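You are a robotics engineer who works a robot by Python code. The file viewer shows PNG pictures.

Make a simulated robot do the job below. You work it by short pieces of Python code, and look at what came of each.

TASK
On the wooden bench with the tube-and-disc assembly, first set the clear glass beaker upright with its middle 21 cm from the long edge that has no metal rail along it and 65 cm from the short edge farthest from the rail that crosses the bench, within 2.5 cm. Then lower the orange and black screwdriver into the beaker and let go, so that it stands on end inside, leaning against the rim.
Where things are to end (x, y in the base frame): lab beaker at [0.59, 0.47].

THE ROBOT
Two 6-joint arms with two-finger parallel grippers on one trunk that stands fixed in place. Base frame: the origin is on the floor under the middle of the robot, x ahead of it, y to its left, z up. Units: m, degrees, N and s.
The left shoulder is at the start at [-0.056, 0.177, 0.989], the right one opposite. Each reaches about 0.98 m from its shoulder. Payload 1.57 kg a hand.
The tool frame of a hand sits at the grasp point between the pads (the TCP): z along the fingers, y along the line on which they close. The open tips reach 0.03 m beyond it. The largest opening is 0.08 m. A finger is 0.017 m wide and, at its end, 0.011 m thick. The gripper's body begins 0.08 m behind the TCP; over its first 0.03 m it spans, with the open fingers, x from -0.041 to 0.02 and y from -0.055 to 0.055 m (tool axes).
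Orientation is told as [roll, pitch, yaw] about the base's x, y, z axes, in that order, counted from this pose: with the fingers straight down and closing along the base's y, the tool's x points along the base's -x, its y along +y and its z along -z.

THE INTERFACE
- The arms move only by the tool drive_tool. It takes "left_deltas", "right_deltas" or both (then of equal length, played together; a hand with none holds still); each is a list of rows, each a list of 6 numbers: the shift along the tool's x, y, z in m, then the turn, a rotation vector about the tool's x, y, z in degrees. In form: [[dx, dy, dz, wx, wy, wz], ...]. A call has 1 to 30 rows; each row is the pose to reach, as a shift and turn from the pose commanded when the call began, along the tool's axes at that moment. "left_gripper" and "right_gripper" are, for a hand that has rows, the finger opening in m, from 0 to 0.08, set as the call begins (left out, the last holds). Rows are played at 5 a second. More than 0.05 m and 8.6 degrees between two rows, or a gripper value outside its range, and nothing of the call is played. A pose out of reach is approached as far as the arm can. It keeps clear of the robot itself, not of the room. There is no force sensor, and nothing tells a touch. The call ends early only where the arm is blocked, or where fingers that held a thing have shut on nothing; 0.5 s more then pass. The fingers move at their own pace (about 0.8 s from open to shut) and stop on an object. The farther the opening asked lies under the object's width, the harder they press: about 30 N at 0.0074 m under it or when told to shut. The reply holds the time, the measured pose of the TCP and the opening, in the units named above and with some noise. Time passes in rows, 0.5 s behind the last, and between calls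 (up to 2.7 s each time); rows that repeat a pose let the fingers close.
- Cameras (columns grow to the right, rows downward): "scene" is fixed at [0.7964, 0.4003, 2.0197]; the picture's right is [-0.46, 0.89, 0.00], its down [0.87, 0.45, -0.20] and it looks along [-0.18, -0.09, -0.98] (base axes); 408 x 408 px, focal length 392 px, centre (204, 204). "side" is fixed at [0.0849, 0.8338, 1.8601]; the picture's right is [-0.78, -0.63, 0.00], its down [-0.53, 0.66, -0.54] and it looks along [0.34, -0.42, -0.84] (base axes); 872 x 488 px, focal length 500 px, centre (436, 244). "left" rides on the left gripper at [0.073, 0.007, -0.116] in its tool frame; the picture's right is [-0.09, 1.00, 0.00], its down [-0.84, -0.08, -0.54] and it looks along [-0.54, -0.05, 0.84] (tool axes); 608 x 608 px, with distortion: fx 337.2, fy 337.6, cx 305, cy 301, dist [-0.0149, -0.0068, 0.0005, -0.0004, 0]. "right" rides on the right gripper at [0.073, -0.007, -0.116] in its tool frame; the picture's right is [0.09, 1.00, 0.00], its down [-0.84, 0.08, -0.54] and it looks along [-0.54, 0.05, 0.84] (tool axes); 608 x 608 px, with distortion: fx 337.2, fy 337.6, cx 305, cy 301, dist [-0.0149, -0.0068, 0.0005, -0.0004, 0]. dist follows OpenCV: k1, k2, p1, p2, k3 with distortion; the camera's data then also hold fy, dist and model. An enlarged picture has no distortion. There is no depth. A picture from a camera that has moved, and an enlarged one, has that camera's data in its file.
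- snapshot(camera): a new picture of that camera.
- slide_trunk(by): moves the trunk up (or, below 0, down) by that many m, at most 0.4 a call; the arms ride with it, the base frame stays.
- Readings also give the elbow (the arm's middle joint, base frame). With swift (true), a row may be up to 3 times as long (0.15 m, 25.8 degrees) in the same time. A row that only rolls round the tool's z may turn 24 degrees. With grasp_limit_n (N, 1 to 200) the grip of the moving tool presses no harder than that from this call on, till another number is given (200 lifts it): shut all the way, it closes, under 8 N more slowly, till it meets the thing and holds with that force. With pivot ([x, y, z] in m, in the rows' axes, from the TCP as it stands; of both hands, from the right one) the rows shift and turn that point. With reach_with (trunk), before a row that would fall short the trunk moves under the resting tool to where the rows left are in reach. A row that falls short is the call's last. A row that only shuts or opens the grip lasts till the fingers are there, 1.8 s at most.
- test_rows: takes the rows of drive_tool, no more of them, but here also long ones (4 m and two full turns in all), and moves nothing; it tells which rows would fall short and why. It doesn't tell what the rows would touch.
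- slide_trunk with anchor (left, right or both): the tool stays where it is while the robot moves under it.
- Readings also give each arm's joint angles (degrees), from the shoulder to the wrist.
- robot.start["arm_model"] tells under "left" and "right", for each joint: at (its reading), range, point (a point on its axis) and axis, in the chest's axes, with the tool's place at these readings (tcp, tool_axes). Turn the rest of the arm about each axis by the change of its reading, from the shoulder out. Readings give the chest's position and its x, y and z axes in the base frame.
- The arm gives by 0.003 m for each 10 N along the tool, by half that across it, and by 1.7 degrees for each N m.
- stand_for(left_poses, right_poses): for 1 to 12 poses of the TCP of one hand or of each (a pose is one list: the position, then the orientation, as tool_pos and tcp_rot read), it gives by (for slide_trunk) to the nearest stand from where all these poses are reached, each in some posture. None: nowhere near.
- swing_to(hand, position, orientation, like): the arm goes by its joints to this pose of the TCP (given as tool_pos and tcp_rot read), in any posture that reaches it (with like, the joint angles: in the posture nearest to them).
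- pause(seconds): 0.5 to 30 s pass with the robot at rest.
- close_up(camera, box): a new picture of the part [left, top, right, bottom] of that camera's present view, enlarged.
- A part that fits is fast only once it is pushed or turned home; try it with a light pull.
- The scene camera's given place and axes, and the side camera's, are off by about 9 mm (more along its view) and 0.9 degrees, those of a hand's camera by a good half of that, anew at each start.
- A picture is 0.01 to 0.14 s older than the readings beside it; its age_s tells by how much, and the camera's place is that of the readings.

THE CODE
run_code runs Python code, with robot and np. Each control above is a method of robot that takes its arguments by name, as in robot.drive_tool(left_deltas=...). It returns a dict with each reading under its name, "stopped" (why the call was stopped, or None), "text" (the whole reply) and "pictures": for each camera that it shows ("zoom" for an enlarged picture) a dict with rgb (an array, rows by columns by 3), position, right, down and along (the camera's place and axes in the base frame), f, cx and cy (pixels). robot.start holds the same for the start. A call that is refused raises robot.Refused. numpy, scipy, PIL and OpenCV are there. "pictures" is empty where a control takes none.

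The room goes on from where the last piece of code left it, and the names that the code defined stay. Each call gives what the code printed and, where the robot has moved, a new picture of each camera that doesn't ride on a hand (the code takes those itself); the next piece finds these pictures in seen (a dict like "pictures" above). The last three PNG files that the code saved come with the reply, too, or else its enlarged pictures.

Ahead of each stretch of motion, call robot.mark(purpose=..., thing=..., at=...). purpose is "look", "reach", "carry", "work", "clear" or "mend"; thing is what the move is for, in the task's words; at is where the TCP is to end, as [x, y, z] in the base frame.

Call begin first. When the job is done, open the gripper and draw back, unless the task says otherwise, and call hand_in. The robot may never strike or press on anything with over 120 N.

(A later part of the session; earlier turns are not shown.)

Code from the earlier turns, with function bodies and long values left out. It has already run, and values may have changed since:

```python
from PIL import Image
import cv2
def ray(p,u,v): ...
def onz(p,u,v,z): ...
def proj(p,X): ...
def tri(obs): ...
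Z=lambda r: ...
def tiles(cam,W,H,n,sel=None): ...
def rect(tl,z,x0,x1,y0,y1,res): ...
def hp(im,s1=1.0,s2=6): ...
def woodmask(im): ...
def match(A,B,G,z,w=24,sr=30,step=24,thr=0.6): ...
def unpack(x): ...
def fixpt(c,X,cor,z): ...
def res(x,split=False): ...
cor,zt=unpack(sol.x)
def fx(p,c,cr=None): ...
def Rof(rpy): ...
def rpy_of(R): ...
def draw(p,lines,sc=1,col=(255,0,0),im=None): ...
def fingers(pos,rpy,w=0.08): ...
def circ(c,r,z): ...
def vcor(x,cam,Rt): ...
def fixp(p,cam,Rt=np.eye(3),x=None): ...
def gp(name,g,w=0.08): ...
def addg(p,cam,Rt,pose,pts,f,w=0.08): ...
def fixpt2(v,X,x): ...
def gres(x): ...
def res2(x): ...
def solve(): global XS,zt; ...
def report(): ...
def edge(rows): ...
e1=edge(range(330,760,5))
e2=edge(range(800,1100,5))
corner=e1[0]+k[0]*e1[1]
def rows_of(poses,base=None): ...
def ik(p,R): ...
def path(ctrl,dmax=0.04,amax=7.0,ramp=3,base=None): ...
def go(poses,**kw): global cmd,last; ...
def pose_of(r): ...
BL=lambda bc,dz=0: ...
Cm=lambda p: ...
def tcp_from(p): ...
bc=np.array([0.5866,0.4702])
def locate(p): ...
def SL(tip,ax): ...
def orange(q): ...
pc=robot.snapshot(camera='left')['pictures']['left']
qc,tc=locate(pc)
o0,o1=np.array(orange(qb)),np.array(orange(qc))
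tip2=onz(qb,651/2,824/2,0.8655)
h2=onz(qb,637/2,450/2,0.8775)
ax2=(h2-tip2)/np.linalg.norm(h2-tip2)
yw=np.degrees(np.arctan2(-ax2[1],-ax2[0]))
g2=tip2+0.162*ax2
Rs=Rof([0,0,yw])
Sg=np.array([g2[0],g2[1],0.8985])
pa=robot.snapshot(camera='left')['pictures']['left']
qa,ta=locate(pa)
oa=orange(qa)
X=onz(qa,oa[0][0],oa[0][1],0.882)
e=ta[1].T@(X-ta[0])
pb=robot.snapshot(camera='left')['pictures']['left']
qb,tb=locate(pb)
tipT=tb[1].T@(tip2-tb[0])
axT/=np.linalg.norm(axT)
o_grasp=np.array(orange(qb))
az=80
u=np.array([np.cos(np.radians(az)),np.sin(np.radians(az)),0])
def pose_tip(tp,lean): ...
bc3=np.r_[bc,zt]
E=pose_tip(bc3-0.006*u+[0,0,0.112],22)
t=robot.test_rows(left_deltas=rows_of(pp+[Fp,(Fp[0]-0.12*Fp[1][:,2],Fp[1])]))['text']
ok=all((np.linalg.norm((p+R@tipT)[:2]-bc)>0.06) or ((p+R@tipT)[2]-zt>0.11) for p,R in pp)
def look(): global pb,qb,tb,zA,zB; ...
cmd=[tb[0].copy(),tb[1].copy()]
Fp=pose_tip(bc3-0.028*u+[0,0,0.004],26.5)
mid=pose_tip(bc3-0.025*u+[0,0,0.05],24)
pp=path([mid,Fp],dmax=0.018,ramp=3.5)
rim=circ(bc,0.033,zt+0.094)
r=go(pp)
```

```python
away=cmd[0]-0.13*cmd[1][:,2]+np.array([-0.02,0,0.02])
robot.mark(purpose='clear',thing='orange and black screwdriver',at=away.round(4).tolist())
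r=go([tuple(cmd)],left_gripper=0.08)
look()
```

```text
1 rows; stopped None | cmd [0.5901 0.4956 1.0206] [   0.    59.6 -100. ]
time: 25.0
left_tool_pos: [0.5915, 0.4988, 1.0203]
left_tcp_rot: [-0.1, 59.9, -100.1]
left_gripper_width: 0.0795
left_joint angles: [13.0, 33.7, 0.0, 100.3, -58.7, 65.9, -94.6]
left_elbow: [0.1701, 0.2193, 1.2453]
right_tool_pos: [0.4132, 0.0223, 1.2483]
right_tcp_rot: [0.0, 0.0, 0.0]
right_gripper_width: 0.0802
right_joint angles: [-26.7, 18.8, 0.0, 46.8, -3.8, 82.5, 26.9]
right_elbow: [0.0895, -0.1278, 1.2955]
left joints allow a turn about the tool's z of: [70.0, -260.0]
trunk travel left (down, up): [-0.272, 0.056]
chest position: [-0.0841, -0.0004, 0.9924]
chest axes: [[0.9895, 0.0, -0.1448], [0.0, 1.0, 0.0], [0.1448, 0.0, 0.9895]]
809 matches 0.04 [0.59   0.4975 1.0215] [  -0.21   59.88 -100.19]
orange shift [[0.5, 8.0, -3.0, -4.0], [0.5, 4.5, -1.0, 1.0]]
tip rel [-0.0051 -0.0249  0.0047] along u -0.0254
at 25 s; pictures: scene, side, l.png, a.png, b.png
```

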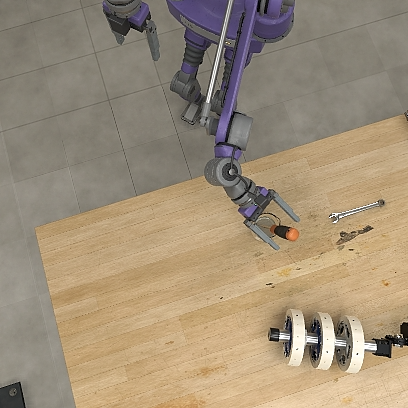

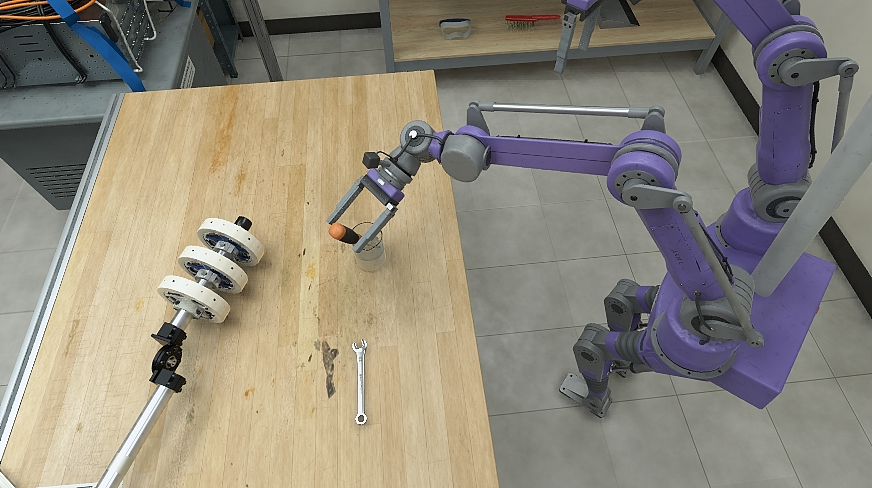

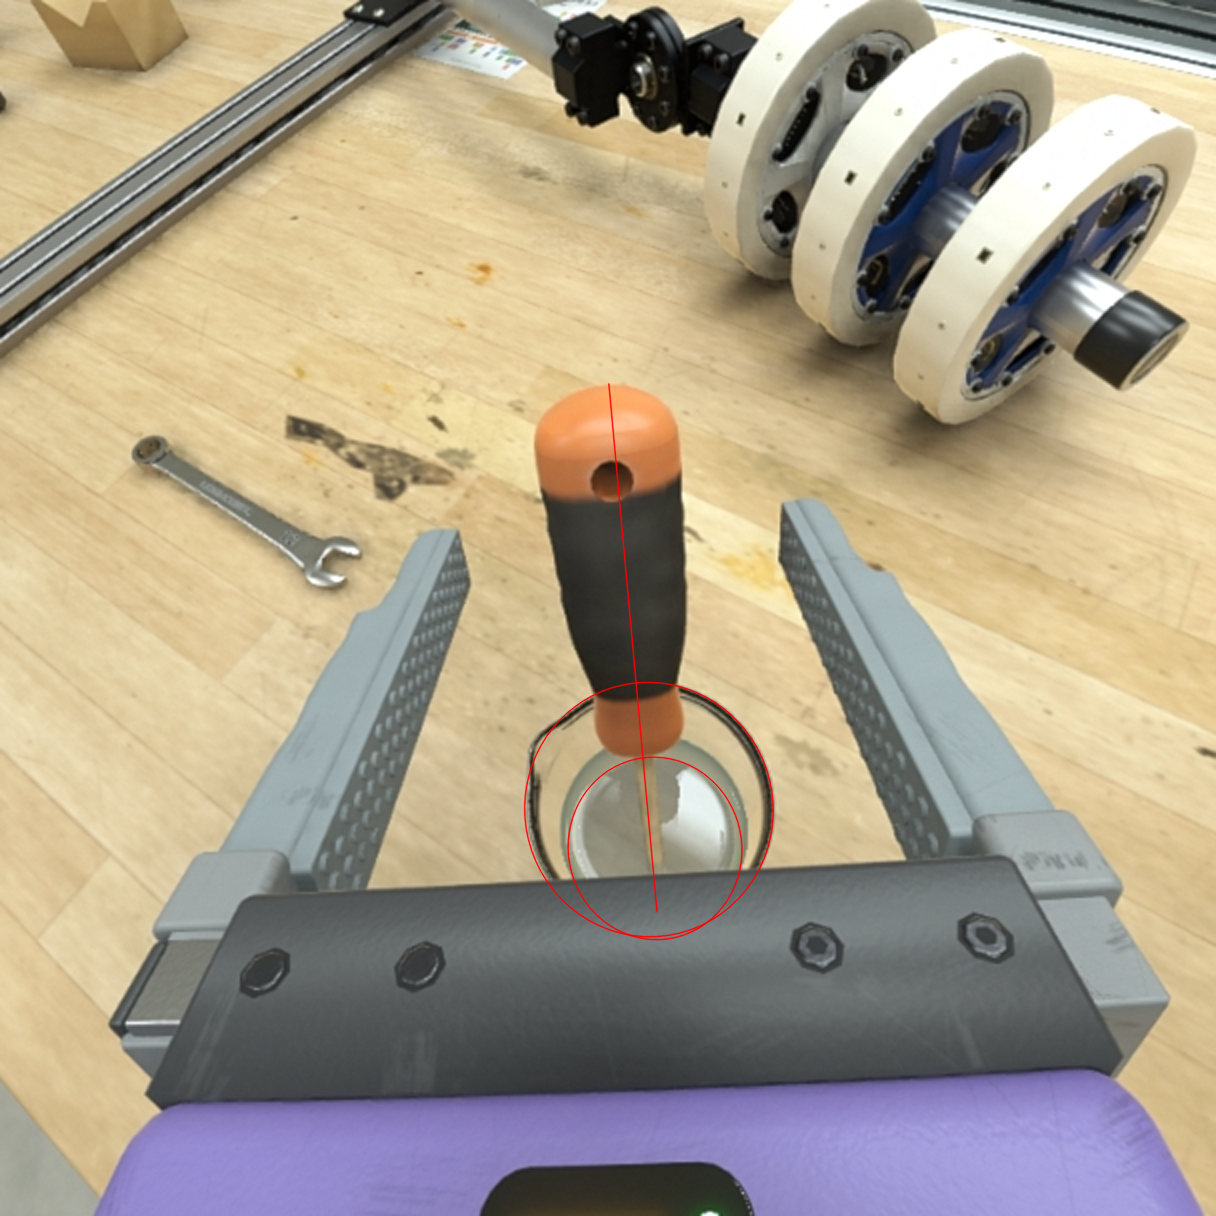

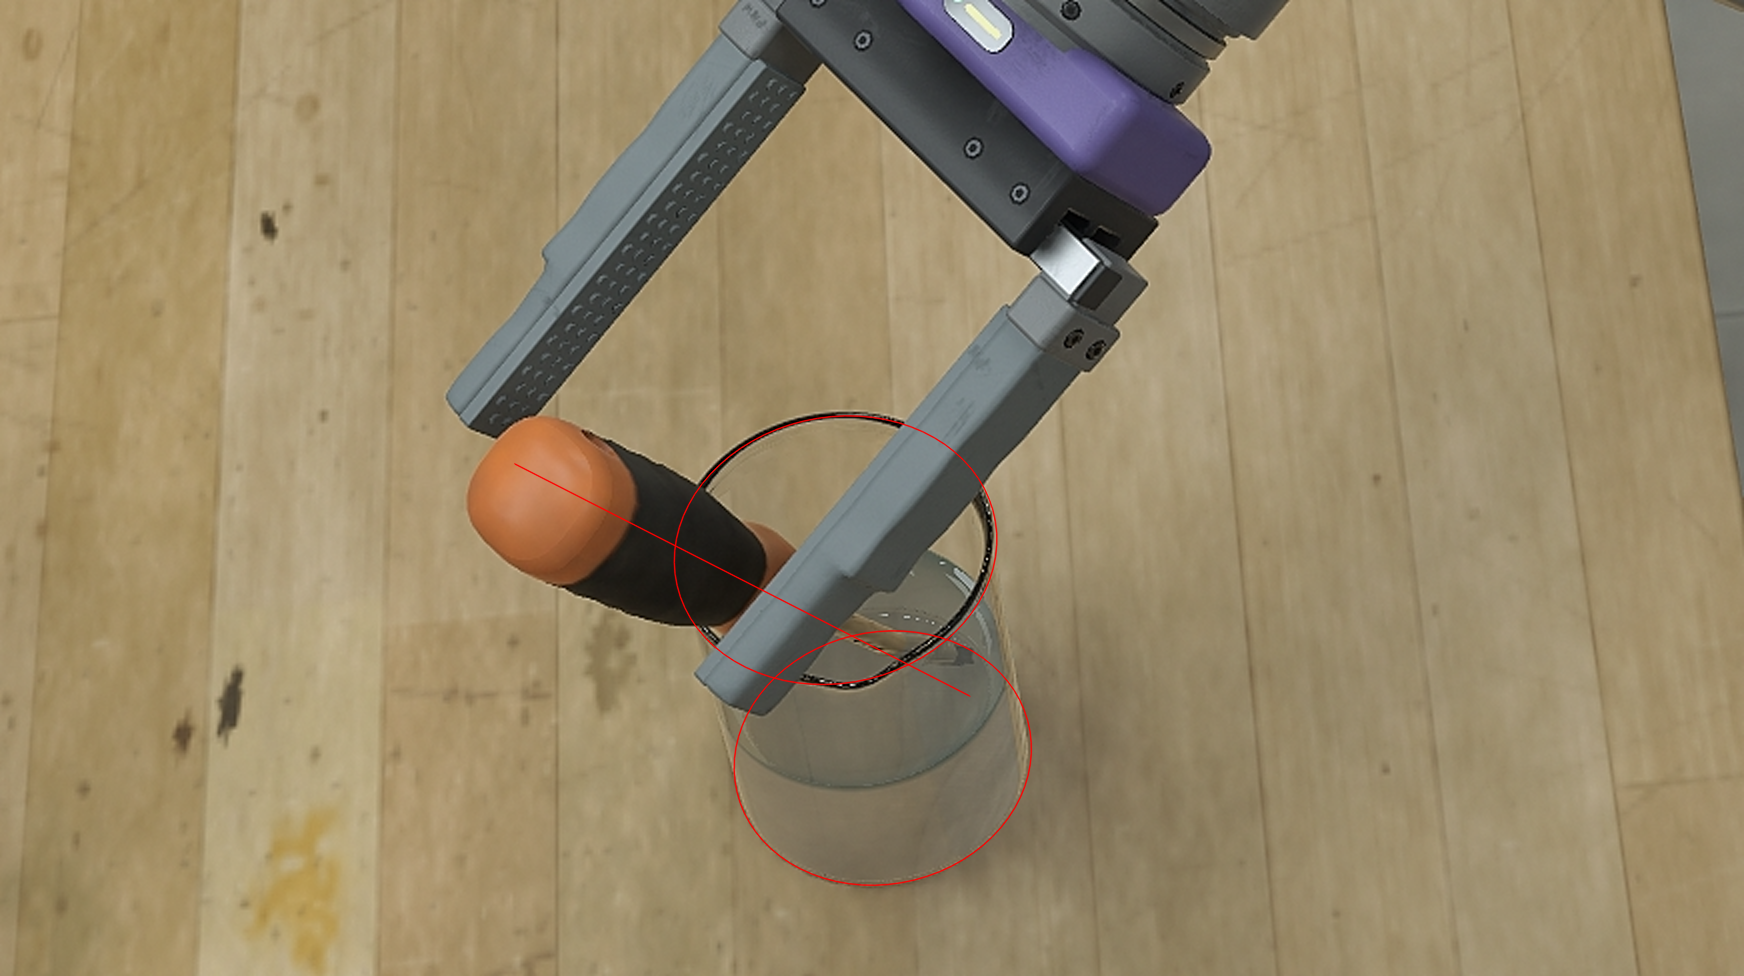

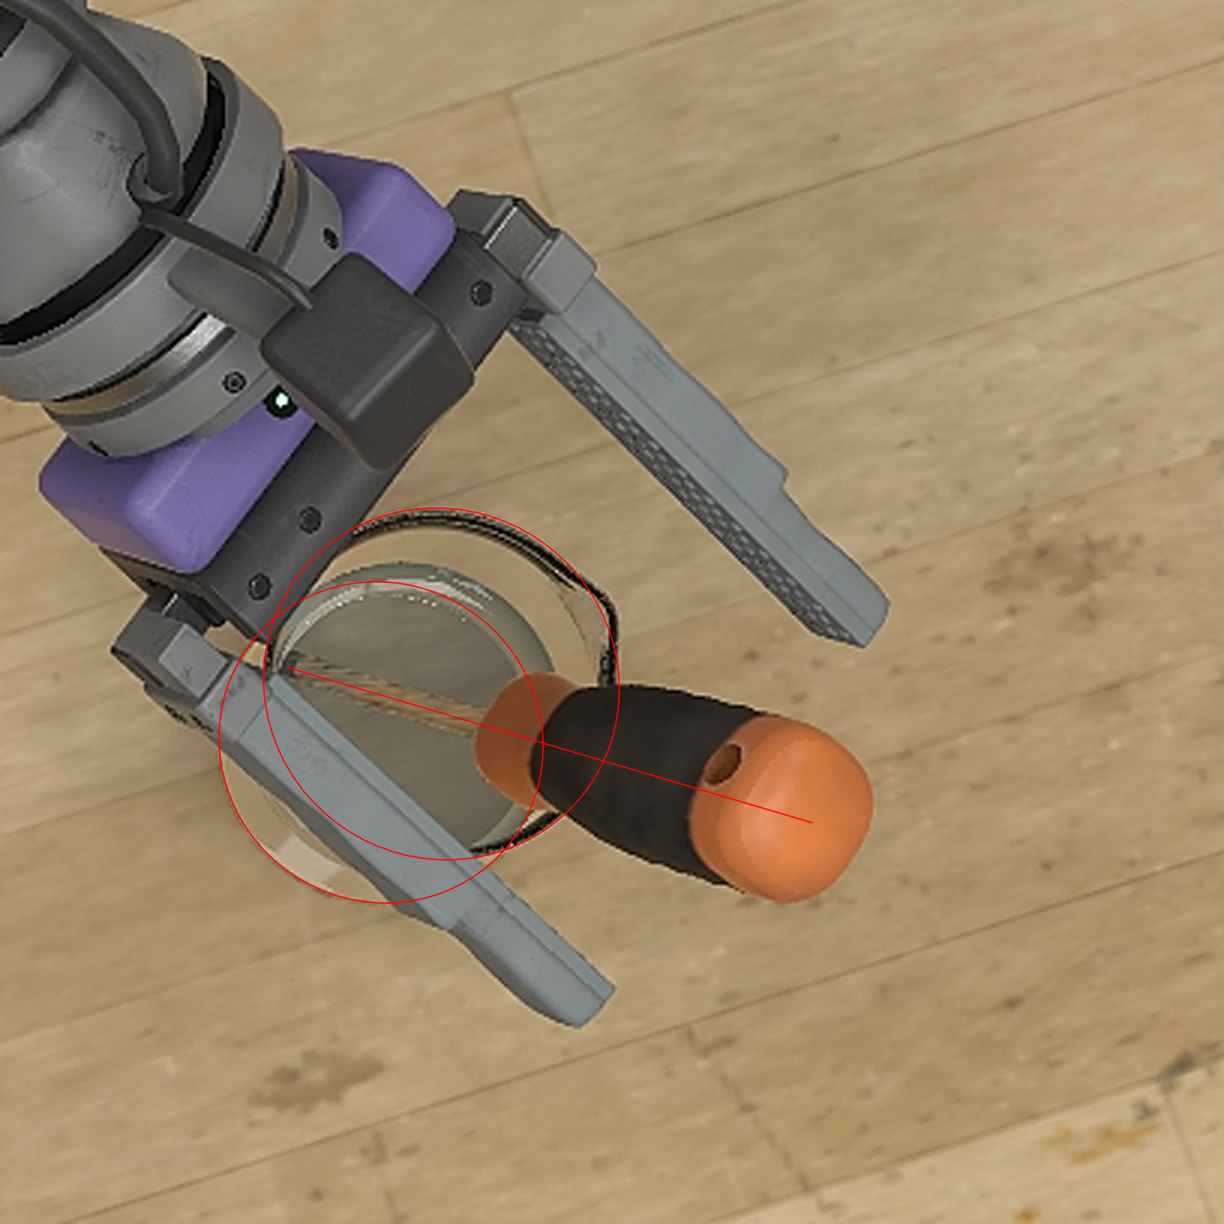

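```python
away=cmd[0]-0.15*cmd[1][:,2]+np.array([-0.05,0,0.02])
robot.mark(purpose='clear',thing='orange and black screwdriver',at=away.round(4).tolist())
pp=path([(cmd[0]-0.09*cmd[1][:,2],cmd[1]),(away,cmd[1])],dmax=0.04,ramp=2)
t=robot.test_rows(left_deltas=rows_of(pp))['text'];print(t,'wrist',away-0.22*cmd[1][:,2]);assert 'every row' in t
r=go(pp)
zA=fixp(Z(robot.close_up(camera='side',box=[290,195,450,285])),'side');zB=fixp(Z(robot.close_up(camera='scene',box=[240,150,390,300])),'scene')
Image.fromarray(zA['rgb']).save('a.png')
Image.fromarray(draw(zB,BL(bc)+[circ([0.4371,0.662],0.006,0.8663)],3)).save('b.png')
print('from short edge',(bc-corner)@e1[1],'from long edge',(bc-corner)@e2[1])
```

```text
every row is in reach wrist [0.48467313 0.18146687 1.22800823]
6 rows; stopped None | cmd [0.5176 0.3683 1.1166] [   0.    59.6 -100. ]
time: 26.7
left_tool_pos: [0.5186, 0.3723, 1.1148]
left_tcp_rot: [0.0, 59.9, -100.1]
left_gripper_width: 0.0795
left_joint angles: [0.8, 14.2, 0.0, 93.7, -60.8, 76.4, -88.1]
left_elbow: [0.076, 0.178, 1.3056]
right_tool_pos: [0.4134, 0.0223, 1.2482]
right_tcp_rot: [0.0, 0.0, 0.0]
right_gripper_width: 0.0802
right_joint angles: [-26.7, 18.8, 0.0, 46.8, -3.8, 82.6, 26.9]
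right_elbow: [0.0895, -0.1278, 1.2955]
left joints allow a turn about the tool's z of: [80.0, -260.0]
trunk travel left (down, up): [-0.272, 0.056]
chest position: [-0.084, -0.0004, 0.9924]
chest axes: [[0.9894, 0.0, -0.1449], [0.0, 1.0, 0.0], [0.1449, 0.0, 0.9894]]
from short edge 0.6453847031589846 from long edge 0.2118588250211483
at 27 s; pictures: scene, side, a.png, b.png
```

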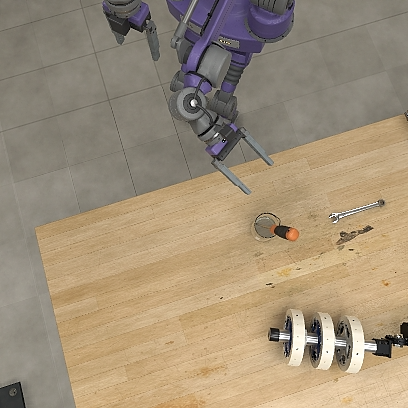

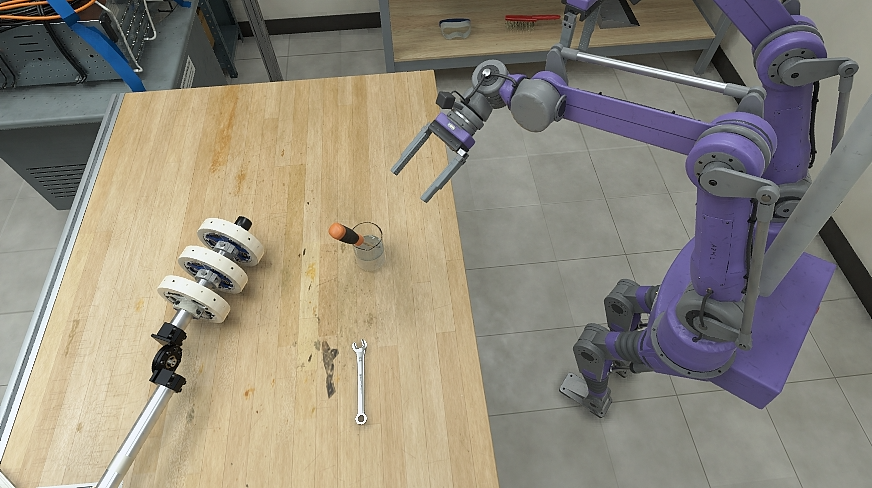

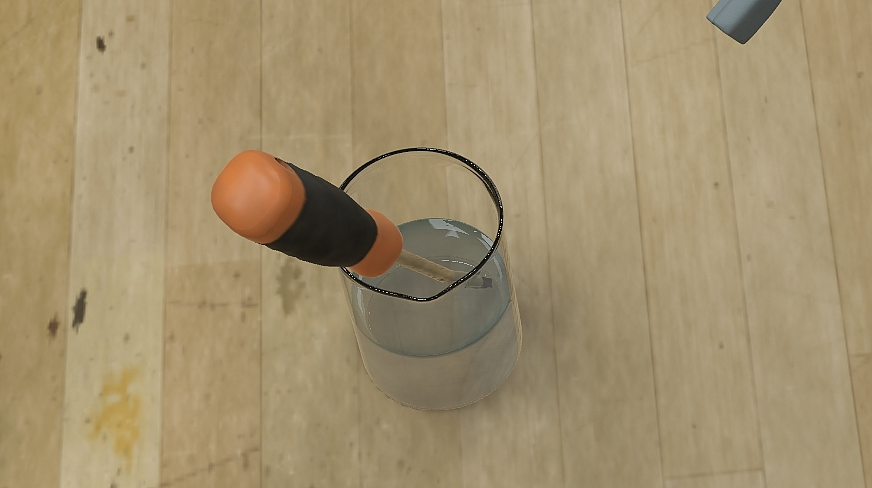

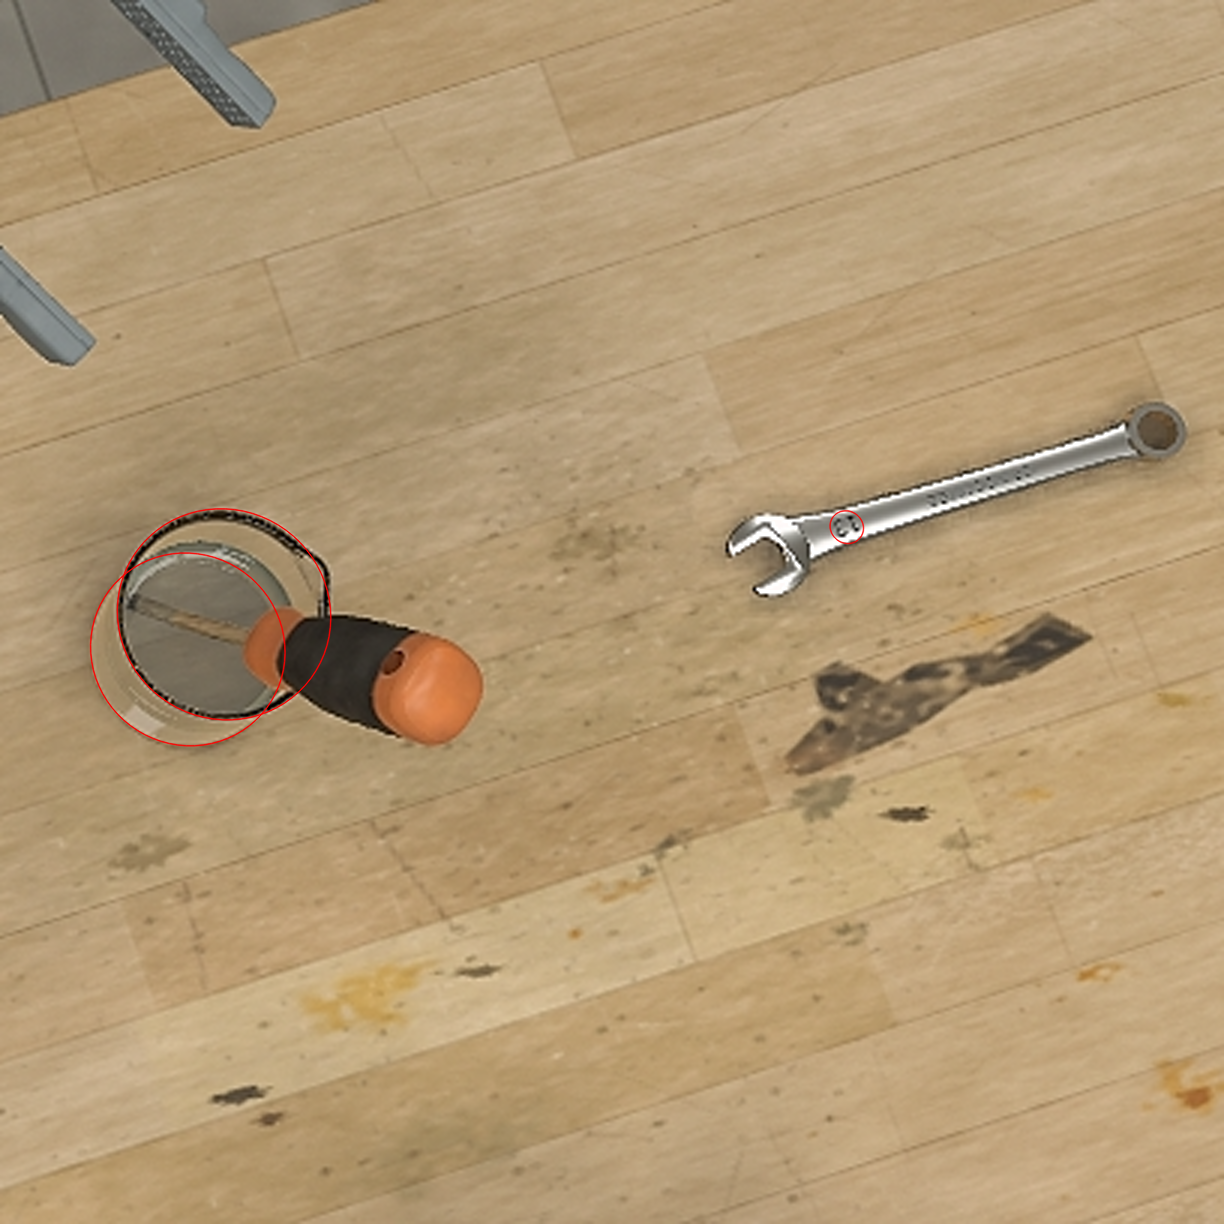

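Request:
hand_in()

```text
Handed in.
```

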